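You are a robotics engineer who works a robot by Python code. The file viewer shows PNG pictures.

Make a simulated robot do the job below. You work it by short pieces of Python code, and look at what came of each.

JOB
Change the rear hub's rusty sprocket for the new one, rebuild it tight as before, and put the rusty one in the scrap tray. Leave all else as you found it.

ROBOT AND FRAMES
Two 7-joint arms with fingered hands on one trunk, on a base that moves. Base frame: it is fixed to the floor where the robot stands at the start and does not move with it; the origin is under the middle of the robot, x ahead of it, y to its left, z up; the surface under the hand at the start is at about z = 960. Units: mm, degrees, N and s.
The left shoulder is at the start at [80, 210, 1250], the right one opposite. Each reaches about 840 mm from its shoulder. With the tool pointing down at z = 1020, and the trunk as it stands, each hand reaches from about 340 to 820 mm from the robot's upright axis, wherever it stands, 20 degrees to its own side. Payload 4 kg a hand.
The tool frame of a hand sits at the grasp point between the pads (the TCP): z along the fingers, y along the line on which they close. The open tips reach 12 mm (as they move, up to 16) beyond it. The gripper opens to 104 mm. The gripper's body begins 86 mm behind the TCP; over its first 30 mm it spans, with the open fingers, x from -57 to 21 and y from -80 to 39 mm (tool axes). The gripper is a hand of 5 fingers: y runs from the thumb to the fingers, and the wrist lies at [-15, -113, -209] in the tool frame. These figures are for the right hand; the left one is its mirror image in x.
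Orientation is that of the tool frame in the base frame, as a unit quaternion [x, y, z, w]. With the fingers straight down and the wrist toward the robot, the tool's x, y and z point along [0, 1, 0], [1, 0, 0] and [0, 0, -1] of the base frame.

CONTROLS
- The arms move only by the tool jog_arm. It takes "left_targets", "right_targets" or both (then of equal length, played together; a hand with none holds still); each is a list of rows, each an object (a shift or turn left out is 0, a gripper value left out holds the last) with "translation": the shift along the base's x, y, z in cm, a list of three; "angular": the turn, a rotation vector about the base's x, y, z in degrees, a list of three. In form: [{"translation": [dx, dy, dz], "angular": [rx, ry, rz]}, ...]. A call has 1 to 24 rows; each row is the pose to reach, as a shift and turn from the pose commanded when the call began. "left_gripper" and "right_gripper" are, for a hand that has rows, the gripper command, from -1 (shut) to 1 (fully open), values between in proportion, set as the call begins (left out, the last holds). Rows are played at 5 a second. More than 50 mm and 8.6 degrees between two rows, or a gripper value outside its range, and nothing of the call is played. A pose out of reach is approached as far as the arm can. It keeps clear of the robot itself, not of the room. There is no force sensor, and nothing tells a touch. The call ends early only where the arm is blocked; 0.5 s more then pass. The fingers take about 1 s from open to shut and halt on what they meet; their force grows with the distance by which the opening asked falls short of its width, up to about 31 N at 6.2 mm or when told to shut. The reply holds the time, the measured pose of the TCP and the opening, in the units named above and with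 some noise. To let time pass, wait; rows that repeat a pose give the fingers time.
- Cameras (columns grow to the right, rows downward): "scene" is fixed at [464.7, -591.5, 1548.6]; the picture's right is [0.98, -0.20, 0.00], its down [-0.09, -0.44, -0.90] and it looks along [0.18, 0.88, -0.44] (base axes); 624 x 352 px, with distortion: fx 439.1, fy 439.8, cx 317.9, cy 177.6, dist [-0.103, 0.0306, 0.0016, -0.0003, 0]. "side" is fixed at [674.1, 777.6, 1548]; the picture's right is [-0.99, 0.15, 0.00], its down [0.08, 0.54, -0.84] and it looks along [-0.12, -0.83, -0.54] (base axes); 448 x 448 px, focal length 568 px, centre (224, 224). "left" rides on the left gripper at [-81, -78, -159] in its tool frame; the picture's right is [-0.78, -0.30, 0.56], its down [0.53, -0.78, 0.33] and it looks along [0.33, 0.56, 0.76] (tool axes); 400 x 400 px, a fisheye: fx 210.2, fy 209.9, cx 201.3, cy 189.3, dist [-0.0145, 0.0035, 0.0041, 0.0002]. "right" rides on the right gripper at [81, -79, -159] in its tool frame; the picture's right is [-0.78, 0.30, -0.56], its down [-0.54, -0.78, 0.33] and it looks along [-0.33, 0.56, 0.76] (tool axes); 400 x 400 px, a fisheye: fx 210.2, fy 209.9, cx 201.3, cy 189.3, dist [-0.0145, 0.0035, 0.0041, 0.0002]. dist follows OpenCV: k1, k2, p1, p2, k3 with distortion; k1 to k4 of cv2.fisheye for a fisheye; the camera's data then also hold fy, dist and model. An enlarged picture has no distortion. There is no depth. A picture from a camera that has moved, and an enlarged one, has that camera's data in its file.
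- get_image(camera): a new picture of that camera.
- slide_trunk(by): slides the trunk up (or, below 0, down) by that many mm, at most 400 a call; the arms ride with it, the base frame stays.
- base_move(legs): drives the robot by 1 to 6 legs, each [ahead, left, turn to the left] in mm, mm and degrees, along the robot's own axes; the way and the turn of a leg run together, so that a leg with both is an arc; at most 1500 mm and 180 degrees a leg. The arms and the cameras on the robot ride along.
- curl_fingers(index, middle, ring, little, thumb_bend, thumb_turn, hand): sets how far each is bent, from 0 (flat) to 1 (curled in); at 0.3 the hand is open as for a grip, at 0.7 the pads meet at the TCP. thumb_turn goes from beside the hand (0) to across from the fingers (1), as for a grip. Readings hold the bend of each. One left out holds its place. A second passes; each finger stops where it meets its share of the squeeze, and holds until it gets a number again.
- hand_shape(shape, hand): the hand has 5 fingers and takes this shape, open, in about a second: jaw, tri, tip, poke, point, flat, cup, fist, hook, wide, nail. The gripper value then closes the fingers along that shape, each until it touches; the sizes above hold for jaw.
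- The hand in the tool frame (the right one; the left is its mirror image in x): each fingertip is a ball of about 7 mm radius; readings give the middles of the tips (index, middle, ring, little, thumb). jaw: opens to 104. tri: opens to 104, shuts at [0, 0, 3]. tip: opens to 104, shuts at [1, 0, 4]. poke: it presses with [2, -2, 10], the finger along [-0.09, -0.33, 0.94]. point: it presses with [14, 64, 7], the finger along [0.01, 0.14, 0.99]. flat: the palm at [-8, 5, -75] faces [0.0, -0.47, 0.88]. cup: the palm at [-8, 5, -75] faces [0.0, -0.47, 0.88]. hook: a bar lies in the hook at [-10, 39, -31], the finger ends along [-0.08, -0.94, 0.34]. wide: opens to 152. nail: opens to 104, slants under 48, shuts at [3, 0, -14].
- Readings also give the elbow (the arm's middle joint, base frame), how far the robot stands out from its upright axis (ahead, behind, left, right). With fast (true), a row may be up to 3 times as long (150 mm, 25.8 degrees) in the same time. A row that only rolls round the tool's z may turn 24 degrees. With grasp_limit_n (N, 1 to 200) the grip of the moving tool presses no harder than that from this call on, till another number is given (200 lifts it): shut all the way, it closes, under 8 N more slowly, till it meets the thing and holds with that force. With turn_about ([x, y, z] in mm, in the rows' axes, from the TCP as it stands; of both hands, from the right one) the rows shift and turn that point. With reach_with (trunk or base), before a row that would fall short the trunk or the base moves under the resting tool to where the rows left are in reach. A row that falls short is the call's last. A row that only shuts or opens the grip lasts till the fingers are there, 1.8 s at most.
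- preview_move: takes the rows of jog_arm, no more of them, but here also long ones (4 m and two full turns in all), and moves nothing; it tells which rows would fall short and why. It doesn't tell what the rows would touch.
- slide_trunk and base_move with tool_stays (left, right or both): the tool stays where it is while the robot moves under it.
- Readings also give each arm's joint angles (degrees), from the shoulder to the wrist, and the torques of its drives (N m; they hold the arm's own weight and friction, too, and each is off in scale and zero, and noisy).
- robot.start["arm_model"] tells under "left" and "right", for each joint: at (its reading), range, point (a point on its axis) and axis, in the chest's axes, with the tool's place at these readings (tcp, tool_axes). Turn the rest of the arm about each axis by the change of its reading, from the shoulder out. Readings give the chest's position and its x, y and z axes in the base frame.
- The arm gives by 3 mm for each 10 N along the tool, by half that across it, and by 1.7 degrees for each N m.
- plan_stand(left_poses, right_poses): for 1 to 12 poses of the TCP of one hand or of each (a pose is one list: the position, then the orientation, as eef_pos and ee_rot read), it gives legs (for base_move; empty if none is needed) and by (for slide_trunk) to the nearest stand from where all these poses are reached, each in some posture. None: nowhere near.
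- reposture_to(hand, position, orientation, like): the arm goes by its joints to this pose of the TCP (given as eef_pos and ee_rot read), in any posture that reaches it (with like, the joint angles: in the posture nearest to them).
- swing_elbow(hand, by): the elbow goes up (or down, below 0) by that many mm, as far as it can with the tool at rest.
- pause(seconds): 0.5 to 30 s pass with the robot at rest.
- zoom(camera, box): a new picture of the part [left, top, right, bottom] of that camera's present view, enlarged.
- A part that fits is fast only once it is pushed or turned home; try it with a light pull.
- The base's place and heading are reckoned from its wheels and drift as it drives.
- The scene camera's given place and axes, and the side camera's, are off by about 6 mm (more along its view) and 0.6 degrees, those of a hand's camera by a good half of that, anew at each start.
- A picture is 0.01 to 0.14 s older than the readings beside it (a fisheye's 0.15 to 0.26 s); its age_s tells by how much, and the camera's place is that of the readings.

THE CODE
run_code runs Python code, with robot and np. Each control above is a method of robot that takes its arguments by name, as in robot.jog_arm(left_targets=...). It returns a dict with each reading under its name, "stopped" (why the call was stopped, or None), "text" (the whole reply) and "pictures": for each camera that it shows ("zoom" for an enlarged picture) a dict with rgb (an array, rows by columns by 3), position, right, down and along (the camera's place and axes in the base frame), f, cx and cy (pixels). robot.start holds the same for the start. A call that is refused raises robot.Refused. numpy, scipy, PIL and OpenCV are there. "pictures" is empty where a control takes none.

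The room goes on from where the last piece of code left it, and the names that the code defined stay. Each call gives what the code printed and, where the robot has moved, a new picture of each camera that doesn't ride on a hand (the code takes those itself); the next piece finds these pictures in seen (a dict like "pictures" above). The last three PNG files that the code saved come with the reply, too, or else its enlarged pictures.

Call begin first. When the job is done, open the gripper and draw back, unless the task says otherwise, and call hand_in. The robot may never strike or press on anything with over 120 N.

Request:
begin()

```text
The code runs in /workdir/runs/start0.
t: 0.0
left_eef_pos: [540.3, 295.4, 1296.2]
left_ee_rot: [0.707, 0.707, -0.001, -0.001]
left_width: 103.8
left_shape: jaw
left_bend: [0.3, 0.3, 0.3, 0.3, 0.3, 0.97]
left_fingertips: [[-6.1, 57.9, 3.1], [10.4, 58.9, 3.7], [27.3, 60.1, -0.2], [42.7, 57.3, -18.5], [-0.3, -59.1, 1.4]]
left_joint angles: [38.7, 92.4, -29.3, 78.6, 53.8, -115.5, 17.6]
left_joint torques: [1.68, 12.74, 5.43, 2.4, -0.33, 0.58, 0.12]
left_elbow: [308.3, 405.6, 1244.3]
right_eef_pos: [520.1, -109.3, 1237.9]
right_ee_rot: [0.707, 0.707, 0.0, 0.0]
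right_width: 103.6
right_shape: jaw
right_bend: [0.3, 0.3, 0.3, 0.3, 0.3, 0.97]
right_fingertips: [[5.4, 58.3, 2.7], [-10.6, 58.8, 4.1], [-28.1, 59.7, -0.2], [-42.9, 56.8, -18.5], [-0.3, -59.3, 2.1]]
right_joint angles: [21.3, 90.3, -44.9, 92.0, 53.0, -115.5, 48.0]
right_joint torques: [-0.66, 12.43, 4.18, 0.35, -0.81, 0.55, 0.02]
right_elbow: [352.1, -329.9, 1236.6]
trunk travel left (down, up): [-625.0, 215.0]
robot x, y, heading: [1.0, 0.3, 0.0]
stands out: [616.0, 270.0, 479.0, 406.0]
chest position: [3.6, 1.2, 1249.7]
chest axes: [[1.0, 0.0, -0.0031], [0.0, 1.0, -0.0005], [0.0031, 0.0005, 1.0]]
at 0 s; pictures: scene, side
```

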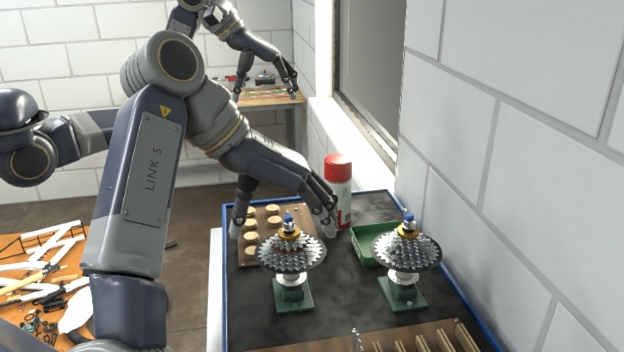

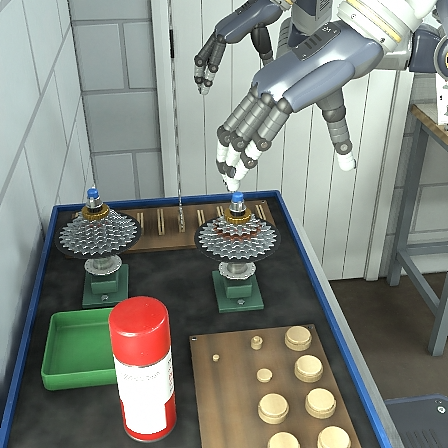

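```python
import numpy as np, cv2
from PIL import Image
print(robot.start.keys())
def save(p,name):
    Image.fromarray(p['rgb']).save(name)
r=robot.zoom(camera='scene',box=[230,190,350,310]); save(r['pictures']['zoom'],'a.png'); print({k:v for k,v in r['pictures']['zoom'].items() if k!='rgb'}, r['pictures']['zoom']['rgb'].shape)
r=robot.zoom(camera='side',box=[180,180,300,320]); save(r['pictures']['zoom'],'b.png')
r=robot.zoom(camera='side',box=[50,170,290,270]); save(r['pictures']['zoom'],'c.png')
```

```text
dict_keys(['stopped', 'text', 't', 'left_eef_pos', 'left_ee_rot', 'left_width', 'left_shape', 'left_bend', 'left_fingertips', 'left_joint angles', 'left_joint torques', 'left_elbow', 'right_eef_pos', 'right_ee_rot', 'right_width', 'right_shape', 'right_bend', 'right_fingertips', 'right_joint angles', 'right_joint torques', 'right_elbow', 'trunk travel left (down, up)', 'robot x, y, heading', 'stands out', 'chest position', 'chest axes', 'pictures', 'arm_model'])
{'position': array([ 464.7, -591.5, 1548.6]), 'right': array([ 0.9806, -0.196 ,  0.    ]), 'down': array([-0.0872, -0.4363, -0.8956]), 'along': array([ 0.1755,  0.8782, -0.4449]), 'f': 1267.3, 'cx': 393.6, 'cy': -35.8, 'age_s': 0.022} (350, 624, 3)
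at 0 s; pictures: a.png, b.png, c.png
```

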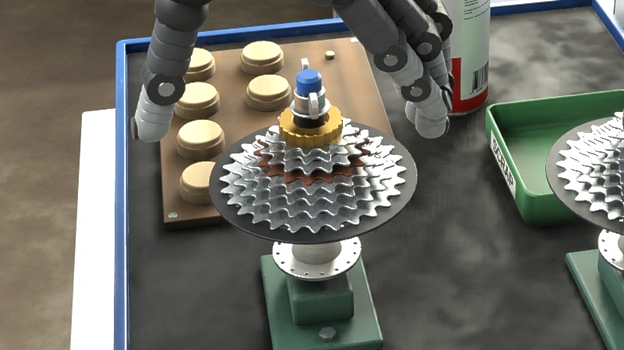

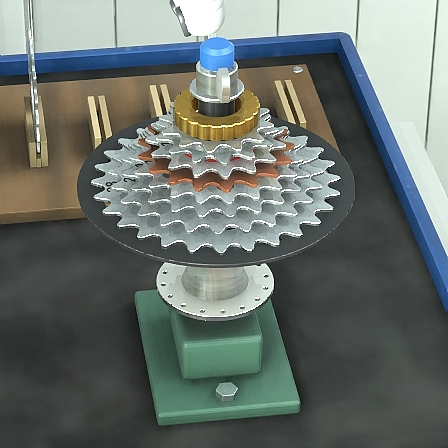

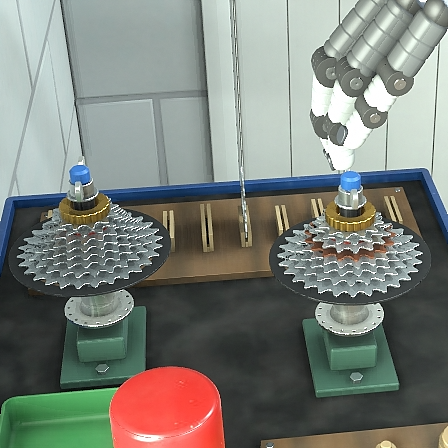

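```python
r=robot.zoom(camera='scene',box=[260,205,320,265]); save(r['pictures']['zoom'],'a.png')
r=robot.zoom(camera='side',box=[205,185,270,250]); save(r['pictures']['zoom'],'b.png')
r=robot.zoom(camera='scene',box=[330,200,500,352]); save(r['pictures']['zoom'],'c.png')
```

```text
at 0 s; pictures: a.png, b.png, c.png
```

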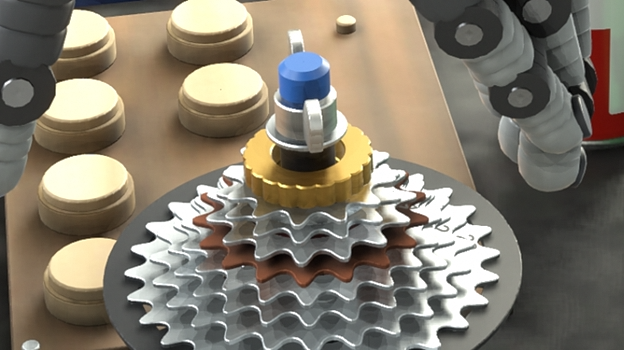

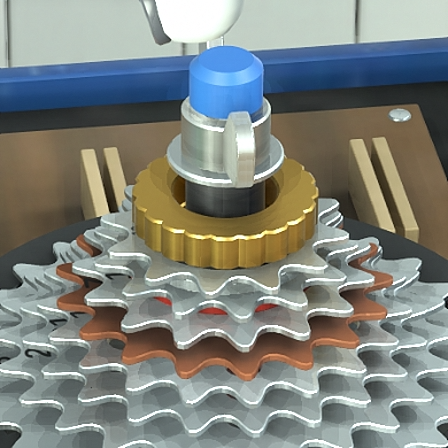

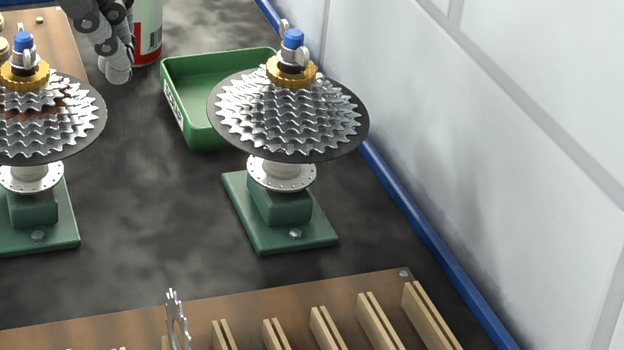

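```python
r=robot.get_image(camera='left'); save(r['pictures']['left'],'a.png'); print({k:v for k,v in r['pictures']['left'].items() if k!='rgb'})
r=robot.get_image(camera='right'); save(r['pictures']['right'],'b.png'); print({k:v for k,v in r['pictures']['right'].items() if k!='rgb'})
print(robot.start['arm_model'])
print({k:{a:b for a,b in v.items() if a!='rgb'} for k,v in robot.start['pictures'].items()})
```

```text
{'position': array([ 461.6,  215.7, 1454.6]), 'right': array([-0.2968, -0.7758, -0.5568]), 'down': array([-0.7771,  0.5351, -0.3313]), 'along': array([ 0.555 ,  0.3343, -0.7618]), 'f': 210.2, 'cx': 201.3, 'cy': 189.3, 'fy': 209.9, 'dist': array([-0.0145,  0.0035,  0.0041,  0.0002]), 'model': 'fisheye', 'age_s': 0.196}
{'position': array([ 440.9,  -25.6, 1397.3]), 'right': array([ 0.297 , -0.7754,  0.5571]), 'down': array([-0.777 , -0.5354, -0.331 ]), 'along': array([ 0.5549, -0.3345, -0.7616]), 'f': 210.2, 'cx': 201.3, 'cy': 189.3, 'fy': 209.9, 'dist': array([-0.0145,  0.0035,  0.0041,  0.0002]), 'model': 'fisheye', 'age_s': 0.2}
{'left': {'at': [38.7, 92.38, -29.27, 78.61, 53.79, -115.52, 17.6], 'range': [[-107.0, 107.0], [-66.0, 124.0], [-147.0, 147.0], [2.0, 147.0], [-164.0, 164.0], [-115.0, 115.0], [-172.0, 172.0]], 'point': [[75.9, 209.3, 70.4], [76.1, 209.4, 0.4], [146.3, 265.6, 4.4], [304.5, 404.9, -3.7], [330.9, 364.8, 81.8], [417.3, 309.0, 258.0], [459.7, 309.0, 202.3]], 'axis': [[-0.0031, -0.0005, 1.0], [0.6253, -0.7804, 0.0015], [-0.7796, -0.6247, -0.0442], [0.5628, -0.6678, -0.4872], [-0.4233, 0.2734, -0.8638], [-0.2405, -0.9531, -0.1838], [-0.6059, -0.0005, 0.7955]], 'slides': [False, False, False, False, False, False, False], 'tcp': [531.8, 294.1, 49.3], 'tool_axes': [[0.0, 1.0, 0.0006], [1.0, 0.0, 0.0051], [0.0051, 0.0006, -1.0]]}, 'right':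 {'at': [21.32, 90.29, -44.88, 91.97, 52.96, -115.54, 48.02], 'range': [[-107.0, 107.0], [-66.0, 124.0], [-147.0, 147.0], [2.0, 147.0], [-164.0, 164.0], [-115.0, 115.0], [-172.0, 172.0]], 'point': [[75.9, -210.7, 70.2], [76.1, -210.6, 0.2], [160.0, -243.4, 0.9], [350.6, -332.9, -11.6], [352.8, -261.7, 55.8], [397.4, -125.0, 200.4], [439.8, -124.9, 144.8]], 'axis': [[0.0031, 0.0005, -1.0], [-0.3636, -0.9315, -0.0016], [0.9315, -0.3636, 0.0078], [-0.2632, -0.6592, 0.7044], [0.2189, 0.6703, 0.709], [0.5914, -0.6691, 0.45], [0.6059, 0.0005, -0.7956]], 'slides': [False, False, False, False, False, False, False], 'tcp': [512.0, -109.8, -8.2], 'tool_axes': [[-0.0001, 1.0, 0.0006], [1.0, 0.0001, 0.0051], [0.0051, 0.0006, -1.0]]}}
{'scene': {'position': array([ 464.7, -591.5, 1548.6]), 'right': array([ 0.9806, -0.196 ,  0.    ]), 'down': array([-0.0872, -0.4363, -0.8956]), 'along': array([ 0.1755,  0.8782, -0.4449]), 'f': 439.1, 'cx': 317.9, 'cy': 177.6, 'fy': 439.8, 'dist': array([-0.103 ,  0.0306,  0.0016, -0.0003,  0.    ]), 'model': 'radial', 'age_s': 0.022}, 'right': {'position': array([ 440.9,  -25.6, 1397.3]), 'right': array([ 0.297 , -0.7754,  0.5571]), 'down': array([-0.777 , -0.5354, -0.331 ]), 'along': array([ 0.5549, -0.3345, -0.7616]), 'f': 210.2, 'cx': 201.3, 'cy': 189.3, 'fy': 209.9, 'dist': array([-0.0145,  0.0035,  0.0041,  0.0002]), 'model': 'fisheye', 'age_s': 0.2}, 'left': {'position': array([ 461.6,  215.7, 1454.6]), 'right': array([-0.2968, -0.7758, -0.5568]), 'down': array([-0.7771,  0.5351, -0.3313]), 'along': array([ 0.555 ,  0.3343, -0.7618]), 'f': 210.2, 'cx': 201.3, 'cy': 189.3, 'fy': 209.9, 'dist': array([-0.0145,  0.0035,  0.0041,  0.0002]), 'model': 'fisheye', 'age_s': 0.196}, 'side': {'position': array([ 674.1,  777.6, 1548. ]), 'right': array([-0.9894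,  0.1452,  0.    ]), 'down': array([ 0.0785,  0.535 , -0.8412]), 'along': array([-0.1222, -0.8323, -0.5407]), 'f': 568.1, 'cx': 224.0, 'cy': 224.0, 'age_s': 0.047}}
at 0 s; pictures: a.png, b.png
```

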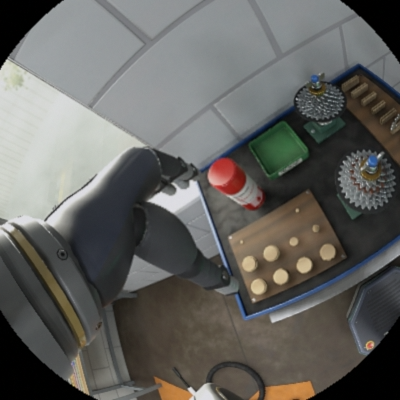

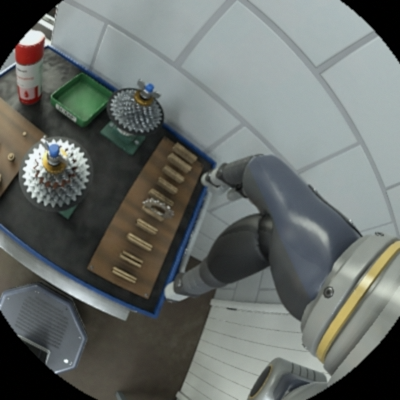

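```python
P={}
r=robot.zoom(camera='right',box=[15,130,95,210]); P['r_hub']=r['pictures']['zoom'];save(r['pictures']['zoom'],'a.png')
r=robot.zoom(camera='right',box=[80,140,240,300]); P['r_rack']=r['pictures']['zoom'];save(r['pictures']['zoom'],'b.png')
r=robot.zoom(camera='left',box=[220,180,360,320]); P['l_peg']=r['pictures']['zoom'];save(r['pictures']['zoom'],'c.png')
```

```text
at 0 s; pictures: a.png, b.png, c.png
```

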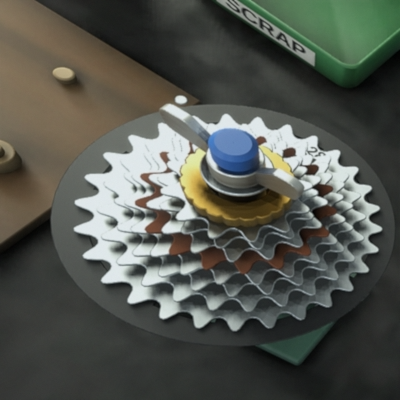

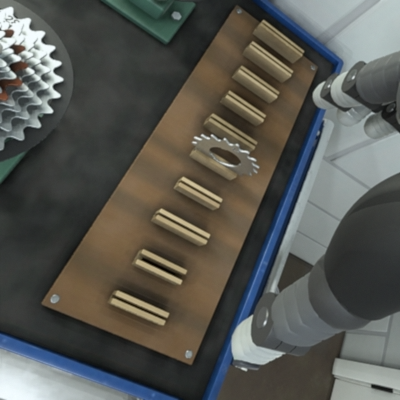

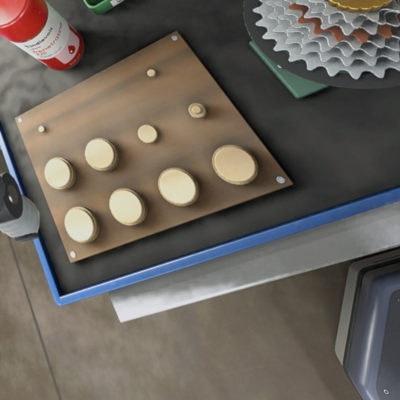

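```python
import numpy as np, cv2
from scipy.spatial.transform import Rotation as Rot
np.set_printoptions(precision=2,suppress=True,linewidth=150)
def camK(p): return np.array([[p['f'],0,p['cx']],[0,p.get('fy',p['f']),p['cy']],[0,0,1.]])
def camR(p): return np.array([p['right'],p['down'],p['along']]).T
def ray(p,u,v):
    m=p.get('model',None); pt=np.array([[[u,v]]],float)
    if m=='fisheye': x=cv2.fisheye.undistortPoints(pt,camK(p),np.array(p['dist'],float))[0,0]
    elif m=='radial': x=cv2.undistortPoints(pt,camK(p),np.array(p['dist'],float))[0,0]
    else: x=np.array([(u-p['cx'])/p['f'],(v-p['cy'])/p.get('fy',p['f'])])
    d=camR(p)@np.array([x[0],x[1],1.]); return np.array(p['position'],float),d/np.linalg.norm(d)
def proj(p,X):
    X=np.atleast_2d(np.array(X,float)); c=(X-p['position'])@camR(p); m=p.get('model',None)
    if m=='fisheye': return cv2.fisheye.projectPoints(c[None],np.zeros(3),np.zeros(3),camK(p),np.array(p['dist'],float))[0][0]
    if m=='radial': return cv2.projectPoints(c,np.zeros(3),np.zeros(3),camK(p),np.array(p['dist'],float))[0][:,0]
    return np.c_[c[:,0]/c[:,2]*p['f']+p['cx'],c[:,1]/c[:,2]*p.get('fy',p['f'])+p['cy']]
def tri(*obs):
    A=np.zeros((3,3));b=np.zeros(3);R=[ray(*o) for o in obs]
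    for o,d in R:
        M=np.eye(3)-np.outer(d,d);A+=M;b+=M@o
    X=np.linalg.solve(A,b)
    return X,np.array([np.linalg.norm(np.cross(X-o,d)) for o,d in R])
def onz(p,u,v,z):
    o,d=ray(p,u,v); return o+d*(z-o[2])/d[2]
S=robot.start['pictures']
print(tri((S['scene'],288,216),(S['side'],237.5,194),(S['right'],54,149),(S['left'],373,159)))
print(tri((S['scene'],409,217),(S['side'],93,191),(S['right'],150,88),(S['left'],315,78)))
print(tri((P['r_hub'],233,146),(S['side'],237.5,194),(S['scene'],288,216)))
print(onz(P['r_rack'],225,158,1000), onz(P['r_rack'],215,166,975))
for uv in [(235,163),(178,186),(127,206),(81,224),(59,173),(101,153),(147,133),(196,110),(151,73),(42,129)]:
    print(uv,onz(P['l_peg'],*uv,980))
```

```text
(array([ 548.25,   73.15, 1142.23]), array([4.97, 3.36, 3.17, 5.63]))
(array([ 756.64,   30.74, 1139.48]), array([1.84, 2.06, 2.5 , 3.93]))
(array([ 547.24,   75.47, 1140.44]), array([1.05, 4.07, 3.64]))
[ 621.18 -125.54 1000.  ] [ 618.61 -125.86  975.  ]
(235, 163) [486.3  202.27 980.  ]
(178, 186) [486.61 260.85 980.  ]
(127, 206) [487.43 318.54 980.  ]
(81, 224) [488.28 375.79 980.  ]
(59, 173) [547.69 375.3  980.  ]
(101, 153) [547.74 317.05 980.  ]
(147, 133) [545.97 259.72 980.  ]
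(196, 110) [545.79 203.12 980.  ]
(151, 73) [603.61 219.88 980.  ]
(42, 129) [605.52 372.29 980.  ]
at 0 s; pictures: none, as the robot has not moved
```

```python
import time
r=robot.get_image(camera='right'); print(r.keys()); print(r['text'])
L=[robot.get_image(camera='right') for i in range(6)]
for x in L: print(x.get('t'),x.get('right_eef_pos'),x.get('right_ee_rot'),x['pictures']['right']['position'],x['pictures']['right']['along'])
r=robot.pause(seconds=0.5); print(r['text']); print(r['right_ee_rot'],r['right_eef_pos'])
```

```text
dict_keys(['stopped', 'text', 'taken', 'pictures'])
taken
None None None [ 440.9  -25.6 1397.3] [ 0.55 -0.33 -0.76]
None None None [ 440.9  -25.6 1397.3] [ 0.55 -0.33 -0.76]
None None None [ 440.9  -25.6 1397.3] [ 0.55 -0.33 -0.76]
None None None [ 440.9  -25.6 1397.3] [ 0.55 -0.33 -0.76]
None None None [ 440.9  -25.6 1397.3] [ 0.55 -0.33 -0.76]
None None None [ 440.9  -25.6 1397.3] [ 0.55 -0.33 -0.76]
t: 0.5
left_eef_pos: [540.6, 295.3, 1296.4]
left_ee_rot: [0.707, 0.707, -0.001, -0.001]
left_width: 103.8
left_shape: jaw
left_bend: [0.3, 0.3, 0.3, 0.3, 0.3, 0.97]
left_fingertips: [[-6.1, 57.9, 3.1], [10.4, 58.9, 3.7], [27.3, 60.1, -0.2], [42.7, 57.3, -18.5], [-0.3, -59.1, 1.4]]
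left_joint angles: [38.6, 92.5, -29.3, 78.4, 53.8, -115.5, 17.6]
left_joint torques: [1.67, 13.01, 5.43, 2.59, -0.33, 0.57, 0.15]
left_elbow: [311.0, 407.2, 1247.1]
right_eef_pos: [520.2, -109.4, 1238.3]
right_ee_rot: [0.707, 0.707, -0.001, 0.0]
right_width: 103.6
right_shape: jaw
right_bend: [0.3, 0.3, 0.3, 0.3, 0.3, 0.97]
right_fingertips: [[5.4, 58.3, 2.7], [-10.6, 58.8, 4.1], [-28.1, 59.7, -0.2], [-42.9, 56.8, -18.5], [-0.3, -59.3, 2.1]]
right_joint angles: [21.3, 90.4, -44.9, 91.8, 53.0, -115.6, 47.9]
right_joint torques: [-0.67, 12.73, 4.51, 0.29, -0.77, 0.59, 0.13]
right_elbow: [355.0, -332.8, 1240.0]
trunk travel left (down, up): [-625.0, 215.0]
robot x, y, heading: [1.0, 0.3, 0.0]
stands out: [616.0, 270.0, 478.0, 406.0]
chest position: [3.6, 1.2, 1249.7]
chest axes: [[1.0, 0.0, -0.0031], [0.0, 1.0, -0.0005], [0.0031, 0.0005, 1.0]]
[0.707, 0.707, -0.001, 0.0] [520.2, -109.4, 1238.3]
at 1 s; pictures: scene, side
```

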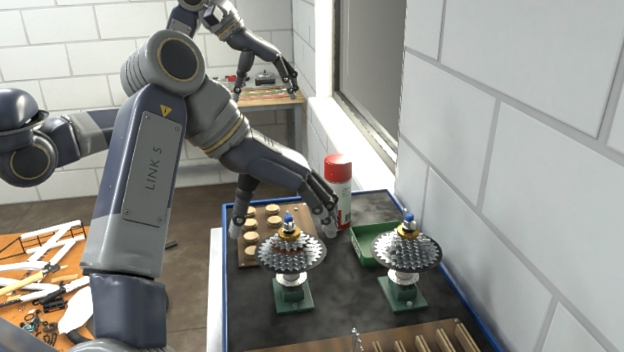

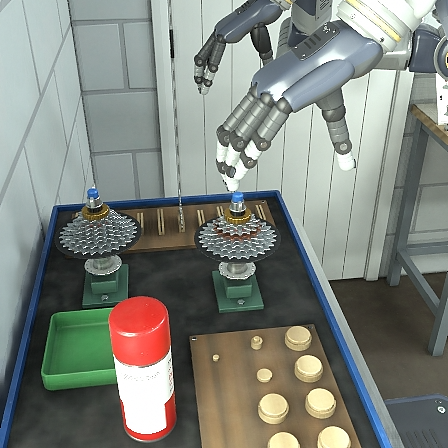

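```python
R0=np.array([[0,1,0],[1,0,0],[0,0,-1.]]).T
ST={'last':r}
def Rz(a): return Rot.from_euler('z',a,degrees=True).as_matrix()
def Ry(a): return Rot.from_euler('y',a,degrees=True).as_matrix()
def Rx(a): return Rot.from_euler('x',a,degrees=True).as_matrix()
def meas(h,r=None):
    r=r or ST['last']; return np.array(r[h+'_eef_pos'],float),Rot.from_quat(r[h+'_ee_rot']).as_matrix()
CMD={h:list(meas(h)) for h in('left','right')}
CMD['left'][1]=R0.copy();CMD['right'][1]=R0.copy()
def sync(h):
    CMD[h]=list(meas(h))
def rv(R): return np.degrees(Rot.from_matrix(R).as_rotvec())
def show(h,r=None):
    r=r or ST['last']; p,R=meas(h,r)
    print(h,'t',r['t'],'pos',p,'err',p-CMD[h][0],'roterr',rv(R@CMD[h][1].T),'w',r[h+'_width'],'J',r[h+'_joint angles'],'stop',r['stopped'])
def rows_for(h,poses):
    p0,Q0=CMD[h]
    return [{'translation':list(map(float,(np.array(p)-p0)/10)),'angular':list(map(float,rv(Q@Q0.T)))} for p,Q in poses]
def interp(p0,Q0,p1,Q1,step=40,astep=7.5):
    v=Rot.from_matrix(Q1@Q0.T).as_rotvec(); p1=np.array(p1,float)
    n=max(1,int(np.ceil(max(np.linalg.norm(p1-p0)/step,np.degrees(np.linalg.norm(v))/astep)-1e-9)))
    return [(p0+(p1-p0)*k/n,Rot.from_rotvec(v*k/n).as_matrix()@Q0) for k in range(1,n+1)]
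def play(h,poses,grip=None,quiet=False,chunk=20,**kw):
    for i in range(0,len(poses),chunk):
        ch=poses[i:i+chunk]; a={h+'_targets':rows_for(h,ch)}
        if grip is not None and i==0: a[h+'_gripper']=float(grip)
        r=robot.jog_arm(**a,**kw); ST['last']=r
        CMD[h]=[np.array(ch[-1][0],float),ch[-1][1].copy()]
        if r['stopped']:
            print('STOPPED',r['stopped']); show(h); sync(h); return False
    if not quiet: show(h)
    return True
def move(h,p=None,Q=None,grip=None,step=40,astep=7.5,quiet=False,**kw):
    p0,Q0=CMD[h]
    return play(h,interp(p0,Q0,p0 if p is None else p,Q0 if Q is None else Q,step,astep),grip,quiet,**kw)
def rel(h,d,**kw): return move(h,CMD[h][0]+np.array(d,float),**kw)
def prev(h,poses):
    r=robot.preview_move(**{h+'_targets':rows_for(h,poses)}); print(r['text']); return r
CAMOFF={'right':np.array([81,-79,-159.]),'left':np.array([-81,-78,-159.])}
def img(c,name=None):
    p=robot.get_image(camera=c)['pictures'][c]
    if name: save(p,name)
    return p
def zoomat(c,X,half,name=None):
    p=img(c); u,v=proj(p,X)[0]; H,W=p['rgb'].shape[:2]
    hw=half*W/H
    box=[float(np.clip(u-hw,0,W-2*hw)),float(np.clip(v-half,0,H-2*half))]; box+= [box[0]+2*hw,box[1]+2*half]
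    z=robot.zoom(camera=c,box=[round(b) for b in box])['pictures']['zoom']
    if name: save(z,name)
    return z
r=robot.slide_trunk(by=100,tool_stays='both'); ST['last']=r; print(r['text'])
show('left');show('right')
```

```text
t: 2.7
left_eef_pos: [540.5, 295.0, 1296.1]
left_ee_rot: [0.707, 0.707, -0.001, -0.001]
left_width: 103.8
left_shape: jaw
left_bend: [0.3, 0.3, 0.3, 0.3, 0.3, 0.97]
left_fingertips: [[-6.1, 57.9, 3.1], [10.4, 58.9, 3.7], [27.3, 60.1, -0.2], [42.7, 57.3, -18.5], [-0.3, -59.1, 1.4]]
left_joint angles: [42.5, 75.7, -34.5, 91.7, 49.1, -109.5, 18.5]
left_joint torques: [1.3, 12.38, 6.23, 2.81, -0.27, 0.48, 0.12]
left_elbow: [284.3, 412.8, 1261.5]
right_eef_pos: [519.9, -109.5, 1237.8]
right_ee_rot: [0.707, 0.707, -0.001, 0.0]
right_width: 103.6
right_shape: jaw
right_bend: [0.3, 0.3, 0.3, 0.3, 0.3, 0.97]
right_fingertips: [[5.4, 58.3, 2.7], [-10.6, 58.8, 4.1], [-28.1, 59.7, -0.2], [-42.9, 56.8, -18.5], [-0.3, -59.3, 2.1]]
right_joint angles: [26.1, 75.7, -54.1, 101.8, 44.9, -107.7, 50.6]
right_joint torques: [-0.11, 11.66, 4.22, 1.2, -0.8, 0.38, 0.1]
right_elbow: [331.6, -352.0, 1263.2]
trunk travel left (down, up): [-725.0, 115.0]
robot x, y, heading: [1.0, 0.3, 0.0]
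stands out: [616.0, 270.0, 486.0, 424.0]
chest position: [3.7, 0.0, 1349.4]
chest axes: [[1.0, 0.0, -0.003], [0.0, 1.0, -0.0005], [0.003, 0.0005, 1.0]]
left t 2.7 pos [ 540.5  295.  1296.1] err [-0.1 -0.3 -0.3] roterr [0.   0.16 0.  ] w 103.8 J [42.5, 75.7, -34.5, 91.7, 49.1, -109.5, 18.5] stop None
right t 2.7 pos [ 519.9 -109.5 1237.8] err [-0.3 -0.1 -0.5] roterr [-0.08  0.08  0.  ] w 103.6 J [26.1, 75.7, -54.1, 101.8, 44.9, -107.7, 50.6] stop None
at 3 s; pictures: scene, side
```

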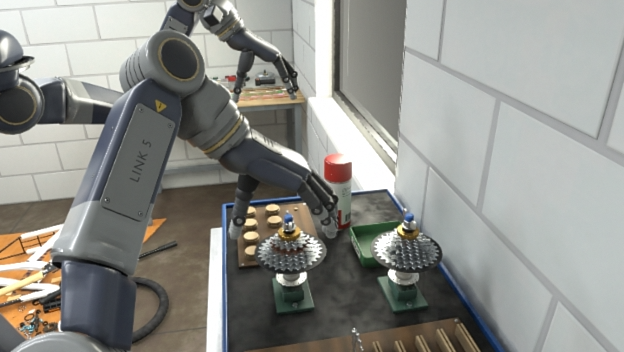

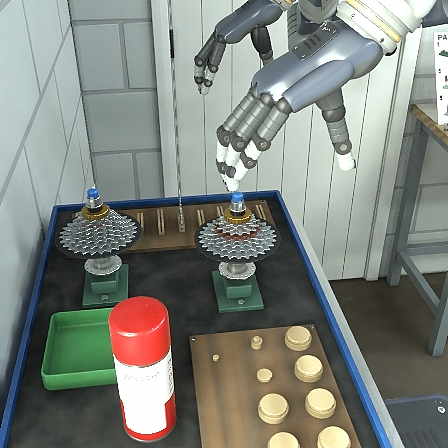

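```python
HUB=np.array([548,74,1110.])
print(tri((S['scene'],338,158),(S['side'],139,315),(S['right'],31,42),(S['left'],222,171)))
z=robot.zoom(camera='side',box=[380,20,448,140])['pictures']['zoom']; save(z,'c.png')
Q=Ry(-45)@R0
prev('right',[([560,-70,1190],Q),([560,-60,1120],Q)])
move('right',[560,-70,1190],Q)
img('right','a.png'); P['r1']=zoomat('right',HUB,60,'b.png')
```

```text
(array([ 695.61,  303.72, 1135.53]), array([6.38, 3.73, 4.96, 6.24]))
every row is in reach
right fingertips at the last pose, as now bent (base frame): [[601.0, -54.0, 1160.0], [603.0, -71.0, 1160.0], [600.0, -88.0, 1162.0], [585.0, -103.0, 1175.0], [518.0, -60.0, 1078.0]]
right t 5.0 pos [ 557.1  -70.6 1192.2] err [-2.9 -0.6  2.2] roterr [-0.07  0.21 -0.03] w 104.0 J [35.3, 54.8, -89.7, 114.5, -20.9, -77.6, 73.6] stop None
at 5 s; pictures: scene, side, c.png, a.png, b.png
```

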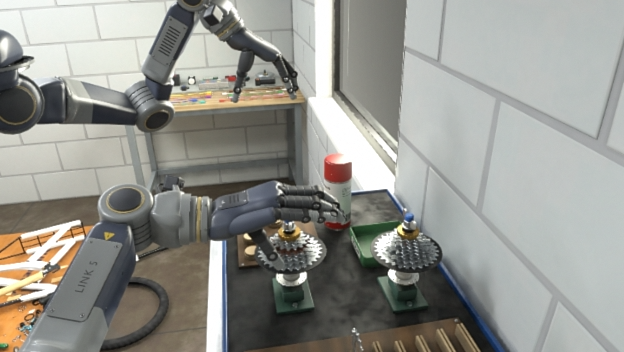

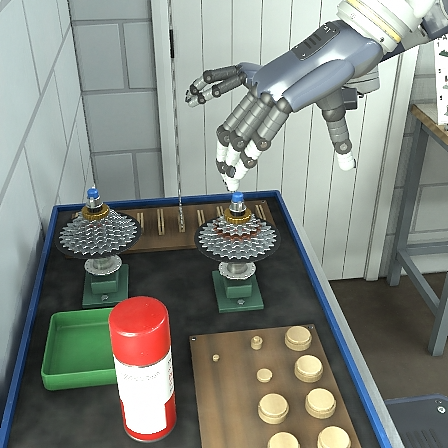

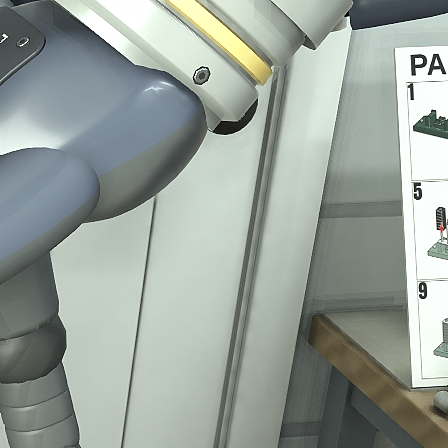

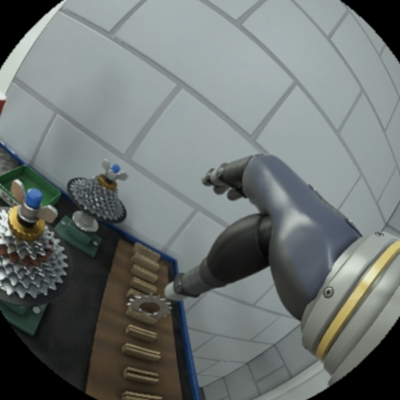

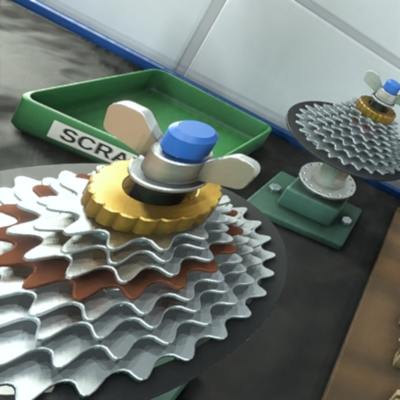

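```python
def settle(s=0.6,h=None):
    r=robot.pause(seconds=s); ST['last']=r
    if h: show(h)
    return r
def upright(p,X,width_mm,size=800,up=(0,0,1)):
    X=np.array(X,float); o=np.array(p['position'],float); a=X-o; d=np.linalg.norm(a); a/=d
    rgt=np.cross(a,up); rgt/=np.linalg.norm(rgt); dn=np.cross(a,rgt); f=size*d/width_mm
    uu,vv=np.meshgrid(np.arange(size)-size/2,np.arange(size)-size/2)
    pts=o+d*(a+uu.reshape(-1,1)/f*rgt+vv.reshape(-1,1)/f*dn)
    m=proj(p,pts).reshape(size,size,2).astype(np.float32)
    rgb=cv2.remap(p['rgb'],m[...,0],m[...,1],cv2.INTER_CUBIC)
    return {'rgb':rgb,'position':o,'right':rgt,'down':dn,'along':a,'f':f,'cx':size/2,'cy':size/2}
Q=Rz(15)@Ry(-45)@R0
move('right',[580,-60,1150],Q); move('right',[580,-55,1085],Q,step=25); settle(1,'right')
img('right','a.png'); P['r2']=zoomat('right',[548,74,1110],36)
P['r2u']=upright(P['r2'],[548,74,1110],80); save(P['r2u'],'b.png')
P['r2b']=zoomat('right',[548,74,1070],90); save(upright(P['r2b'],[548,74,1060],200),'c.png')
```

```text
right t 6.0 pos [ 580.2  -60.3 1152.8] err [ 0.2 -0.3  2.8] roterr [ 0.02 -0.04  0.05] w 104.0 J [46.8, 56.1, -97.2, 108.6, -19.8, -49.1, 76.9] stop None
right t 7.0 pos [ 577.7  -53.4 1088.5] err [-2.3  1.6  3.5] roterr [ 0.05 -0.01 -0.04] w 104.0 J [49.0, 46.9, -102.7, 101.6, -34.4, -43.5, 83.4] stop None
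right t 8.0 pos [ 577.5  -53.2 1088.9] err [-2.5  1.8  3.9] roterr [0.08 0.04 0.08] w 104.0 J [49.0, 47.0, -102.7, 101.7, -34.2, -43.5, 83.3] stop None
at 8 s; pictures: scene, side, a.png, b.png, c.png
```

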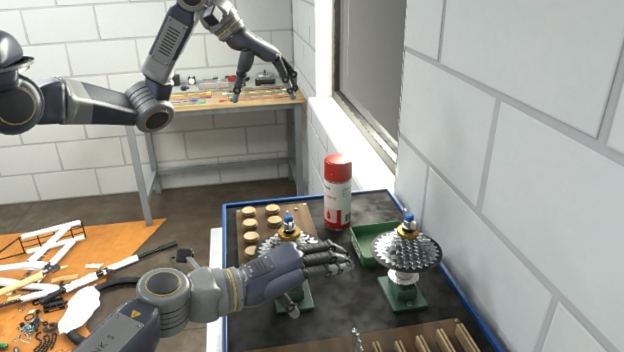

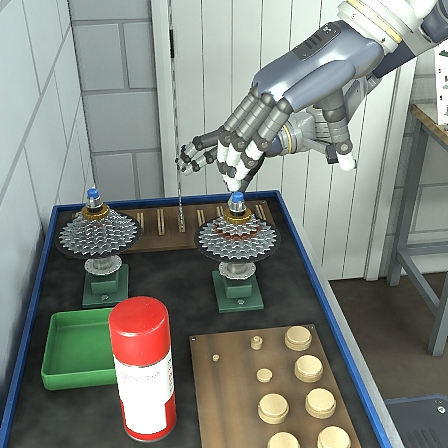

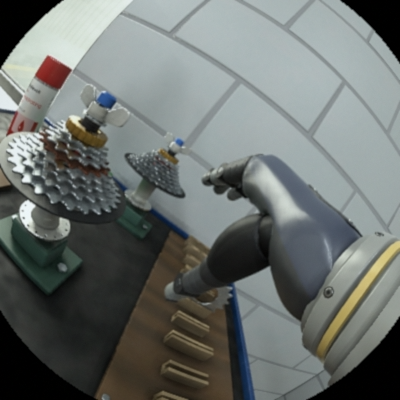

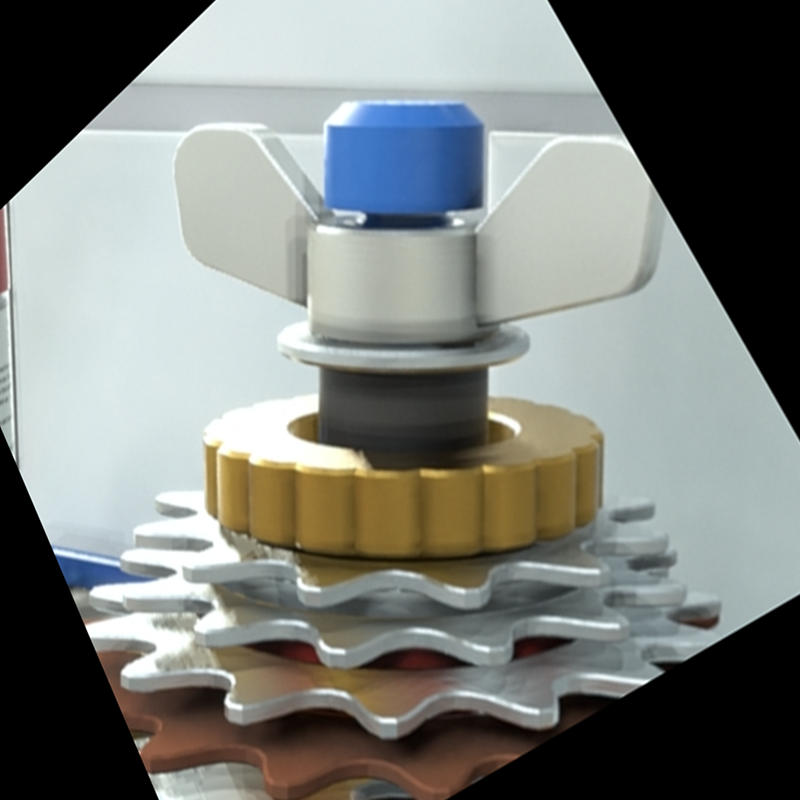

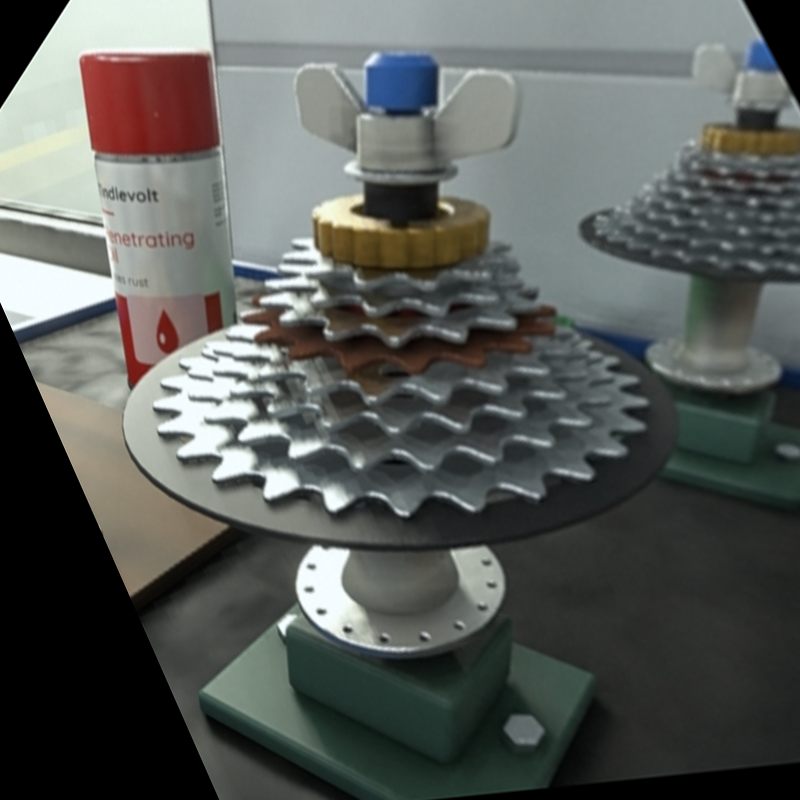

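```python
P['r2c']=zoomat('right',[535,65,1085],34); save(upright(P['r2c'],[535,65,1085],65),'a.png')
move('right',[600,-60,1130],Q); settle(0.6,'right')
img('right','c.png')
P['r3']=zoomat('right',[620,-125,1005],36); save(upright(P['r3'],[620,-125,1005],100),'b.png')
```

```text
right t 9.5 pos [ 599.1  -58.8 1131.8] err [-0.9  1.2  1.8] roterr [ 0.05 -0.01 -0.04] w 104.0 J [45.3, 55.1, -97.0, 103.2, -22.5, -45.4, 79.5] stop None
right t 10.1 pos [ 599.1  -58.8 1131.9] err [-0.9  1.2  1.9] roterr [ 0.05 -0.01 -0.04] w 104.0 J [45.3, 55.1, -97.0, 103.2, -22.5, -45.4, 79.5] stop None
at 10 s; pictures: scene, side, a.png, c.png, b.png
```

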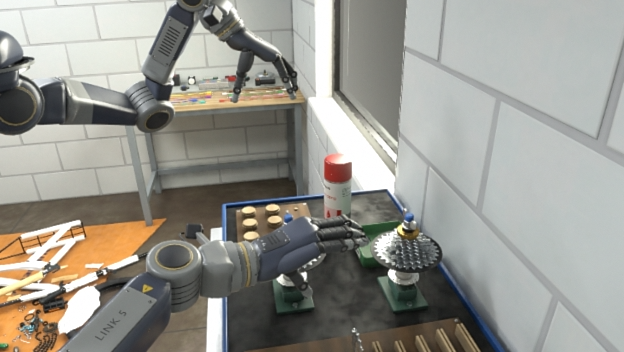

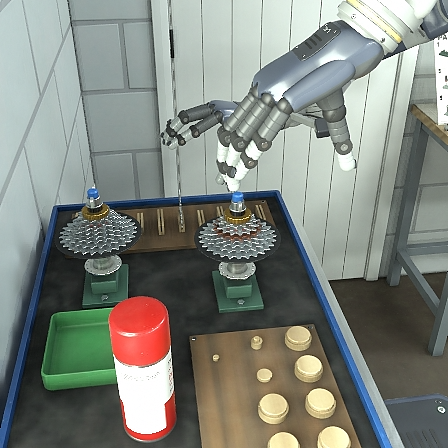

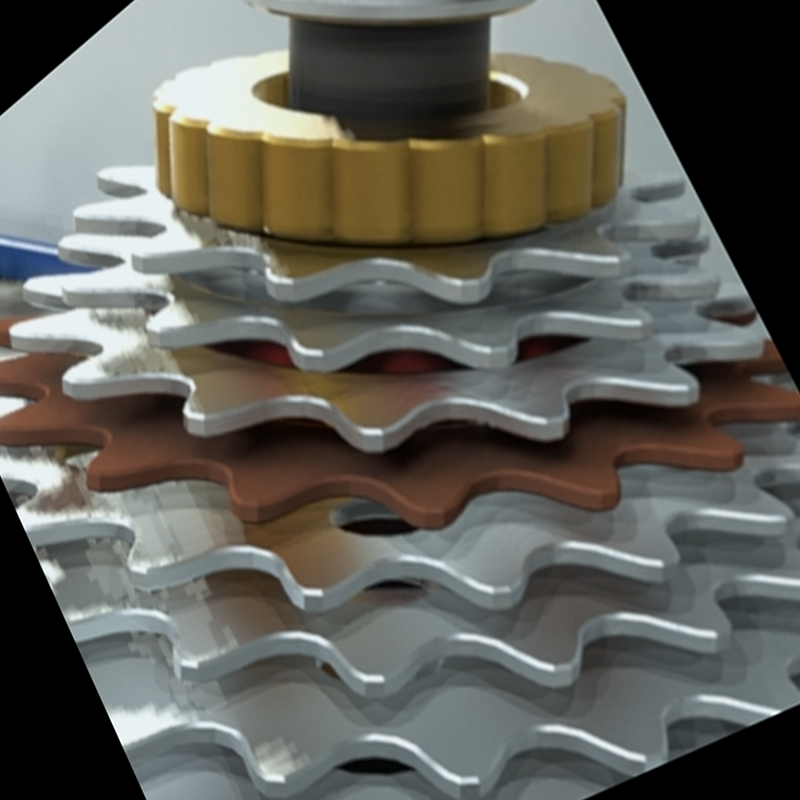

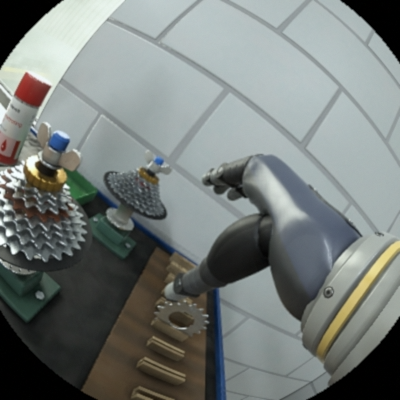

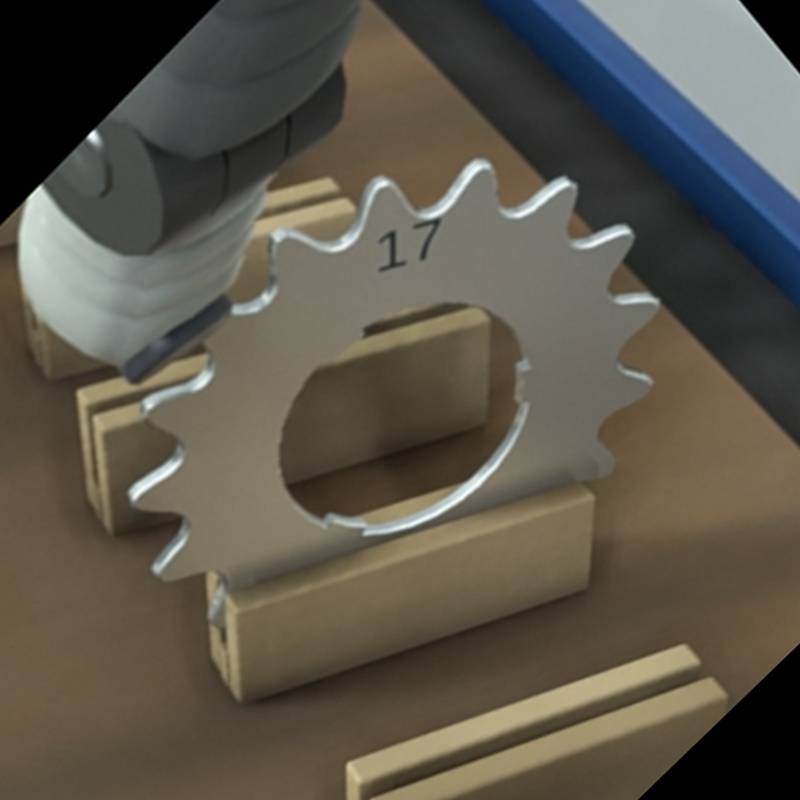

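```python
LM={}
for n,uv in zip(['r1','r2','r3','r4'],[(55,299),(189,354),(239,11),(312,67)]): LM[n]=onz(P['r_rack'],*uv,968)
for n,uv in zip(['p1','p2','p3','p4'],[(175,37),(281,179),(73,254),(19,119)]): LM[n]=onz(P['l_peg'],*uv,968)
print(LM)
def avgpose(h,n=3):
    ps=[];Rs=[]
    for i in range(n):
        r=settle(0.5); p,R=meas(h); ps.append(p);Rs.append(R)
    return np.mean(ps,0),Rot.from_matrix(np.array(Rs)).mean().as_matrix()
def visible(p,X,m=14):
    u,v=proj(p,X)[0]; H,W=p['rgb'].shape[:2]
    c=(np.array(X)-p['position'])@camR(p)
    return c[2]>0 and m<u<W-m and m<v<H-m and (p.get('model')!='fisheye' or np.hypot(u-200,v-200)<205)
def mosaic(ims,cols,name,sz=None):
    ims=[cv2.resize(i,(sz,sz),interpolation=cv2.INTER_AREA) if sz else i for i in ims]
    h,w=ims[0].shape[:2]; rows=(len(ims)+cols-1)//cols; M=np.zeros((rows*h,cols*w,3),np.uint8)
    for k,i in enumerate(ims): M[k//cols*h:k//cols*h+h,k%cols*w:k%cols*w+w]=i
    Image.fromarray(M).save(name)
move('right',[560,-60,1200],Q); move('right',[520,-60,1200],R0); settle(0.6,'right')
p=img('right','a.png'); ims=[]
for n,X in LM.items():
    if visible(p,X):
        z=zoomat('right',X,33); u=upright(z,X,40,240); cv2.putText(u['rgb'],n,(5,20),0,0.7,(255,255,0),2); ims.append(u['rgb'])
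p=img('left')
for n,X in LM.items():
    if visible(p,X):
        z=zoomat('left',X,33); u=upright(z,X,40,240); cv2.putText(u['rgb'],'L'+n,(5,20),0,0.7,(255,255,0),2); ims.append(u['rgb'])
mosaic(ims,4,'b.png')
```

```text
{'r1': array([452.44, -58.48, 968.  ]), 'r2': array([ 451.13, -184.57,  968.  ]), 'r3': array([824.54, -63.24, 968.  ]), 'r4': array([ 821.66, -187.75,  968.  ]), 'p1': array([631.96, 174.04, 968.  ]), 'p2': array([460.37, 176.76, 968.  ]), 'p3': array([464.13, 403.68, 968.  ]), 'p4': array([636.91, 401.61, 968.  ])}
right t 11.1 pos [ 557.2  -58.8 1200.7] err [-2.8  1.2  0.7] roterr [ 0.02 -0.04  0.05] w 104.0 J [46.1, 62.1, -93.4, 116.8, -10.6, -56.8, 73.2] stop None
right t 13.0 pos [ 519.   -59.8 1200.9] err [-1.   0.2  0.9] roterr [0.   0.   0.08] w 104.0 J [24.1, 81.2, -69.4, 100.4, 48.8, -97.8, 64.1] stop None
right t 13.6 pos [ 519.1  -60.2 1200.8] err [-0.9 -0.2  0.8] roterr [0.   0.   0.16] w 104.0 J [24.2, 81.1, -69.4, 100.4, 48.7, -97.7, 64.1] stop None
at 14 s; pictures: scene, side, a.png, b.png
```

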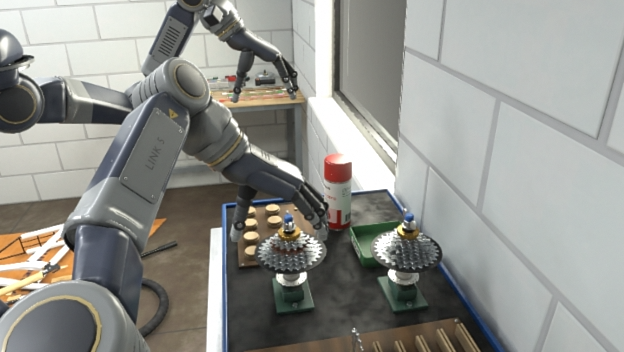

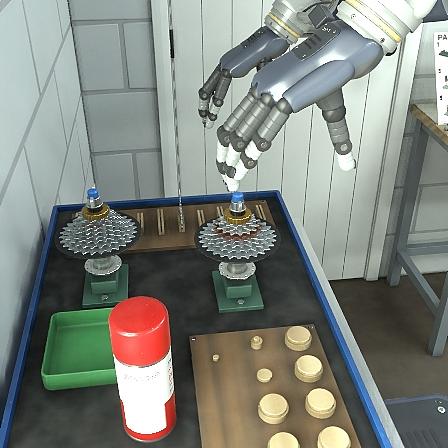

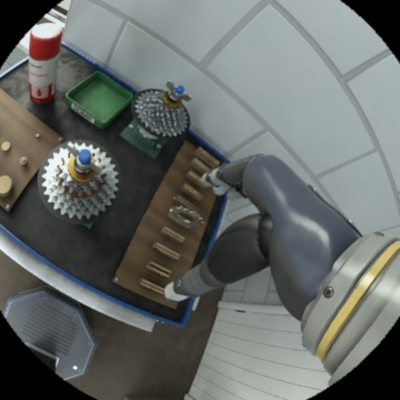

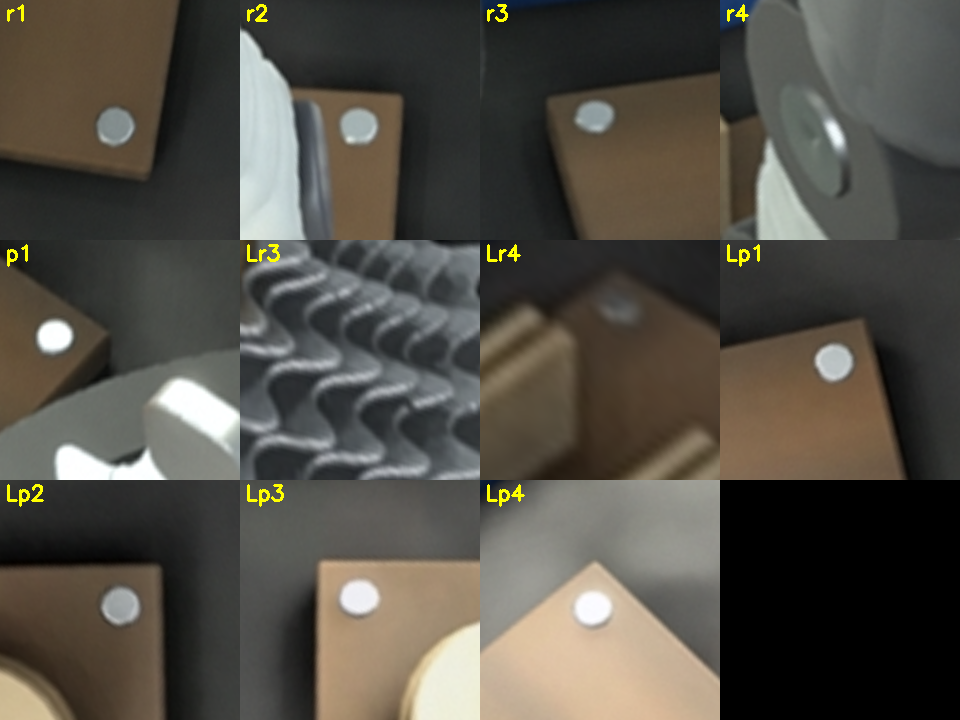

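```python
from scipy import ndimage as ndi
def topdown(p,C,half,res=10):
    n=int(2*half*res); g=(np.arange(n)-n/2)/res
    # image up = +x, image left = +y
    yy,xx=np.meshgrid(C[1]-g,C[0]-g); pts=np.c_[xx.ravel(),yy.ravel(),np.full(n*n,C[2])]
    m=proj(p,pts).reshape(n,n,2).astype(np.float32)
    return cv2.remap(p['rgb'],m[...,0],m[...,1],cv2.INTER_CUBIC)
def td2w(C,half,res,u,v):
    n=int(2*half*res); return np.array([C[0]-(v-n/2)/res,C[1]-(u-n/2)/res,C[2]])
def find_screw(z,X):
    T=topdown(z,X,14); F=cv2.GaussianBlur(T.astype(np.float32),(0,0),1.0)
    b=(F[...,0]-F[...,2])/(F.sum(2)+10)
    best=None
    lab,n=ndi.label(b<0.05)
    for k in range(1,n+1):
        m=ndi.binary_fill_holes(lab==k); A=m.sum()
        if not 2000<A<4600: continue
        ys,xs=np.nonzero(m)
        if xs.min()==0 or ys.min()==0 or xs.max()==279 or ys.max()==279: continue
        ev=np.linalg.eigvalsh(np.cov(xs,ys))
        if A/(4*np.pi*np.sqrt(ev.prod()))<0.96 or ev[1]/ev[0]>1.8: continue
        best=(xs.mean(),ys.mean(),A)
    if best is None: return None,T
    cv2.circle(T,(int(best[0]),int(best[1])),3,(255,0,0),-1)
    return proj(z,td2w(X,14,10,best[0],best[1]))[0],T
OBS=[];DBG=[];ERR=[]
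def collect(h):
    tp=avgpose(h,2); p=img(h); ERR.append((h,CMD[h][0].copy(),CMD[h][1].copy(),tp[0],tp[1]))
    got=[]
    for n,X in LM.items():
        if visible(p,X):
            z=zoomat(h,X,33); uv,T=find_screw(z,X)
            if uv is not None:
                zz={k:v for k,v in z.items() if k!='rgb'}; OBS.append(dict(h=h,n=n,cam=zz,uv=uv,R=tp[1],view=len(ERR))); got.append(n); DBG.append(T)
    print(h,tp[0],'err',tp[0]-CMD[h][0],got)
collect('right'); collect('left')
for pos,Q in [([520,-130,1150],R0),([600,-130,1200],Rz(-25)@R0),([560,-60,1200],Rz(30)@R0),([560,30,1210],Rz(55)@R0),([548,74,1200],Rz(20)@R0),([548,74,1200],Rz(-10)@R0),([560,0,1220],Rz(30)@Ry(-25)@R0),([620,-120,1150],Rz(20)@Ry(-25)@R0),([500,-140,1100],Rz(10)@Ry(-15)@R0)]:
    if not move('right',pos,Q,quiet=True): break
    collect('right')
mosaic(DBG,8,'a.png',120)
```

```text
right [ 519.   -60.3 1200.8] err [-1.  -0.3  0.8] ['r1', 'r2', 'r3']
left [ 539.4  295.9 1296.1] err [-1.2  0.6 -0.3] ['p1', 'p2', 'p3', 'p4']
right [ 517.8 -131.1 1150.6] err [-2.2 -1.1  0.6] ['r1', 'r2', 'r3', 'r4']
right [ 598.2 -130.5 1201.7] err [-1.8 -0.5  1.7] ['r1', 'r2', 'r3', 'r4']
right [ 559.2  -60.5 1199.4] err [-0.8 -0.5 -0.6] ['r1', 'r2', 'p2']
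right [ 557.25   28.05 1212.1 ] err [-2.75 -1.95  2.1 ] ['r1', 'r2', 'p1', 'p2', 'p3']
right [ 546.25   74.55 1200.1 ] err [-1.75  0.55  0.1 ] ['r1', 'r2', 'p1', 'p2']
right [ 546.1    74.75 1200.4 ] err [-1.9   0.75  0.4 ] ['r1', 'r2', 'p1', 'p2']
right [ 558.75   -0.15 1220.6 ] err [-1.25 -0.15  0.6 ] ['r1']
right [ 619.5  -119.4  1150.95] err [-0.5   0.6   0.95] ['r3', 'r4']
right [ 499.85 -140.3  1098.95] err [-0.15 -0.3  -1.05] ['r1', 'r2']
at 38 s; pictures: scene, side, a.png
```

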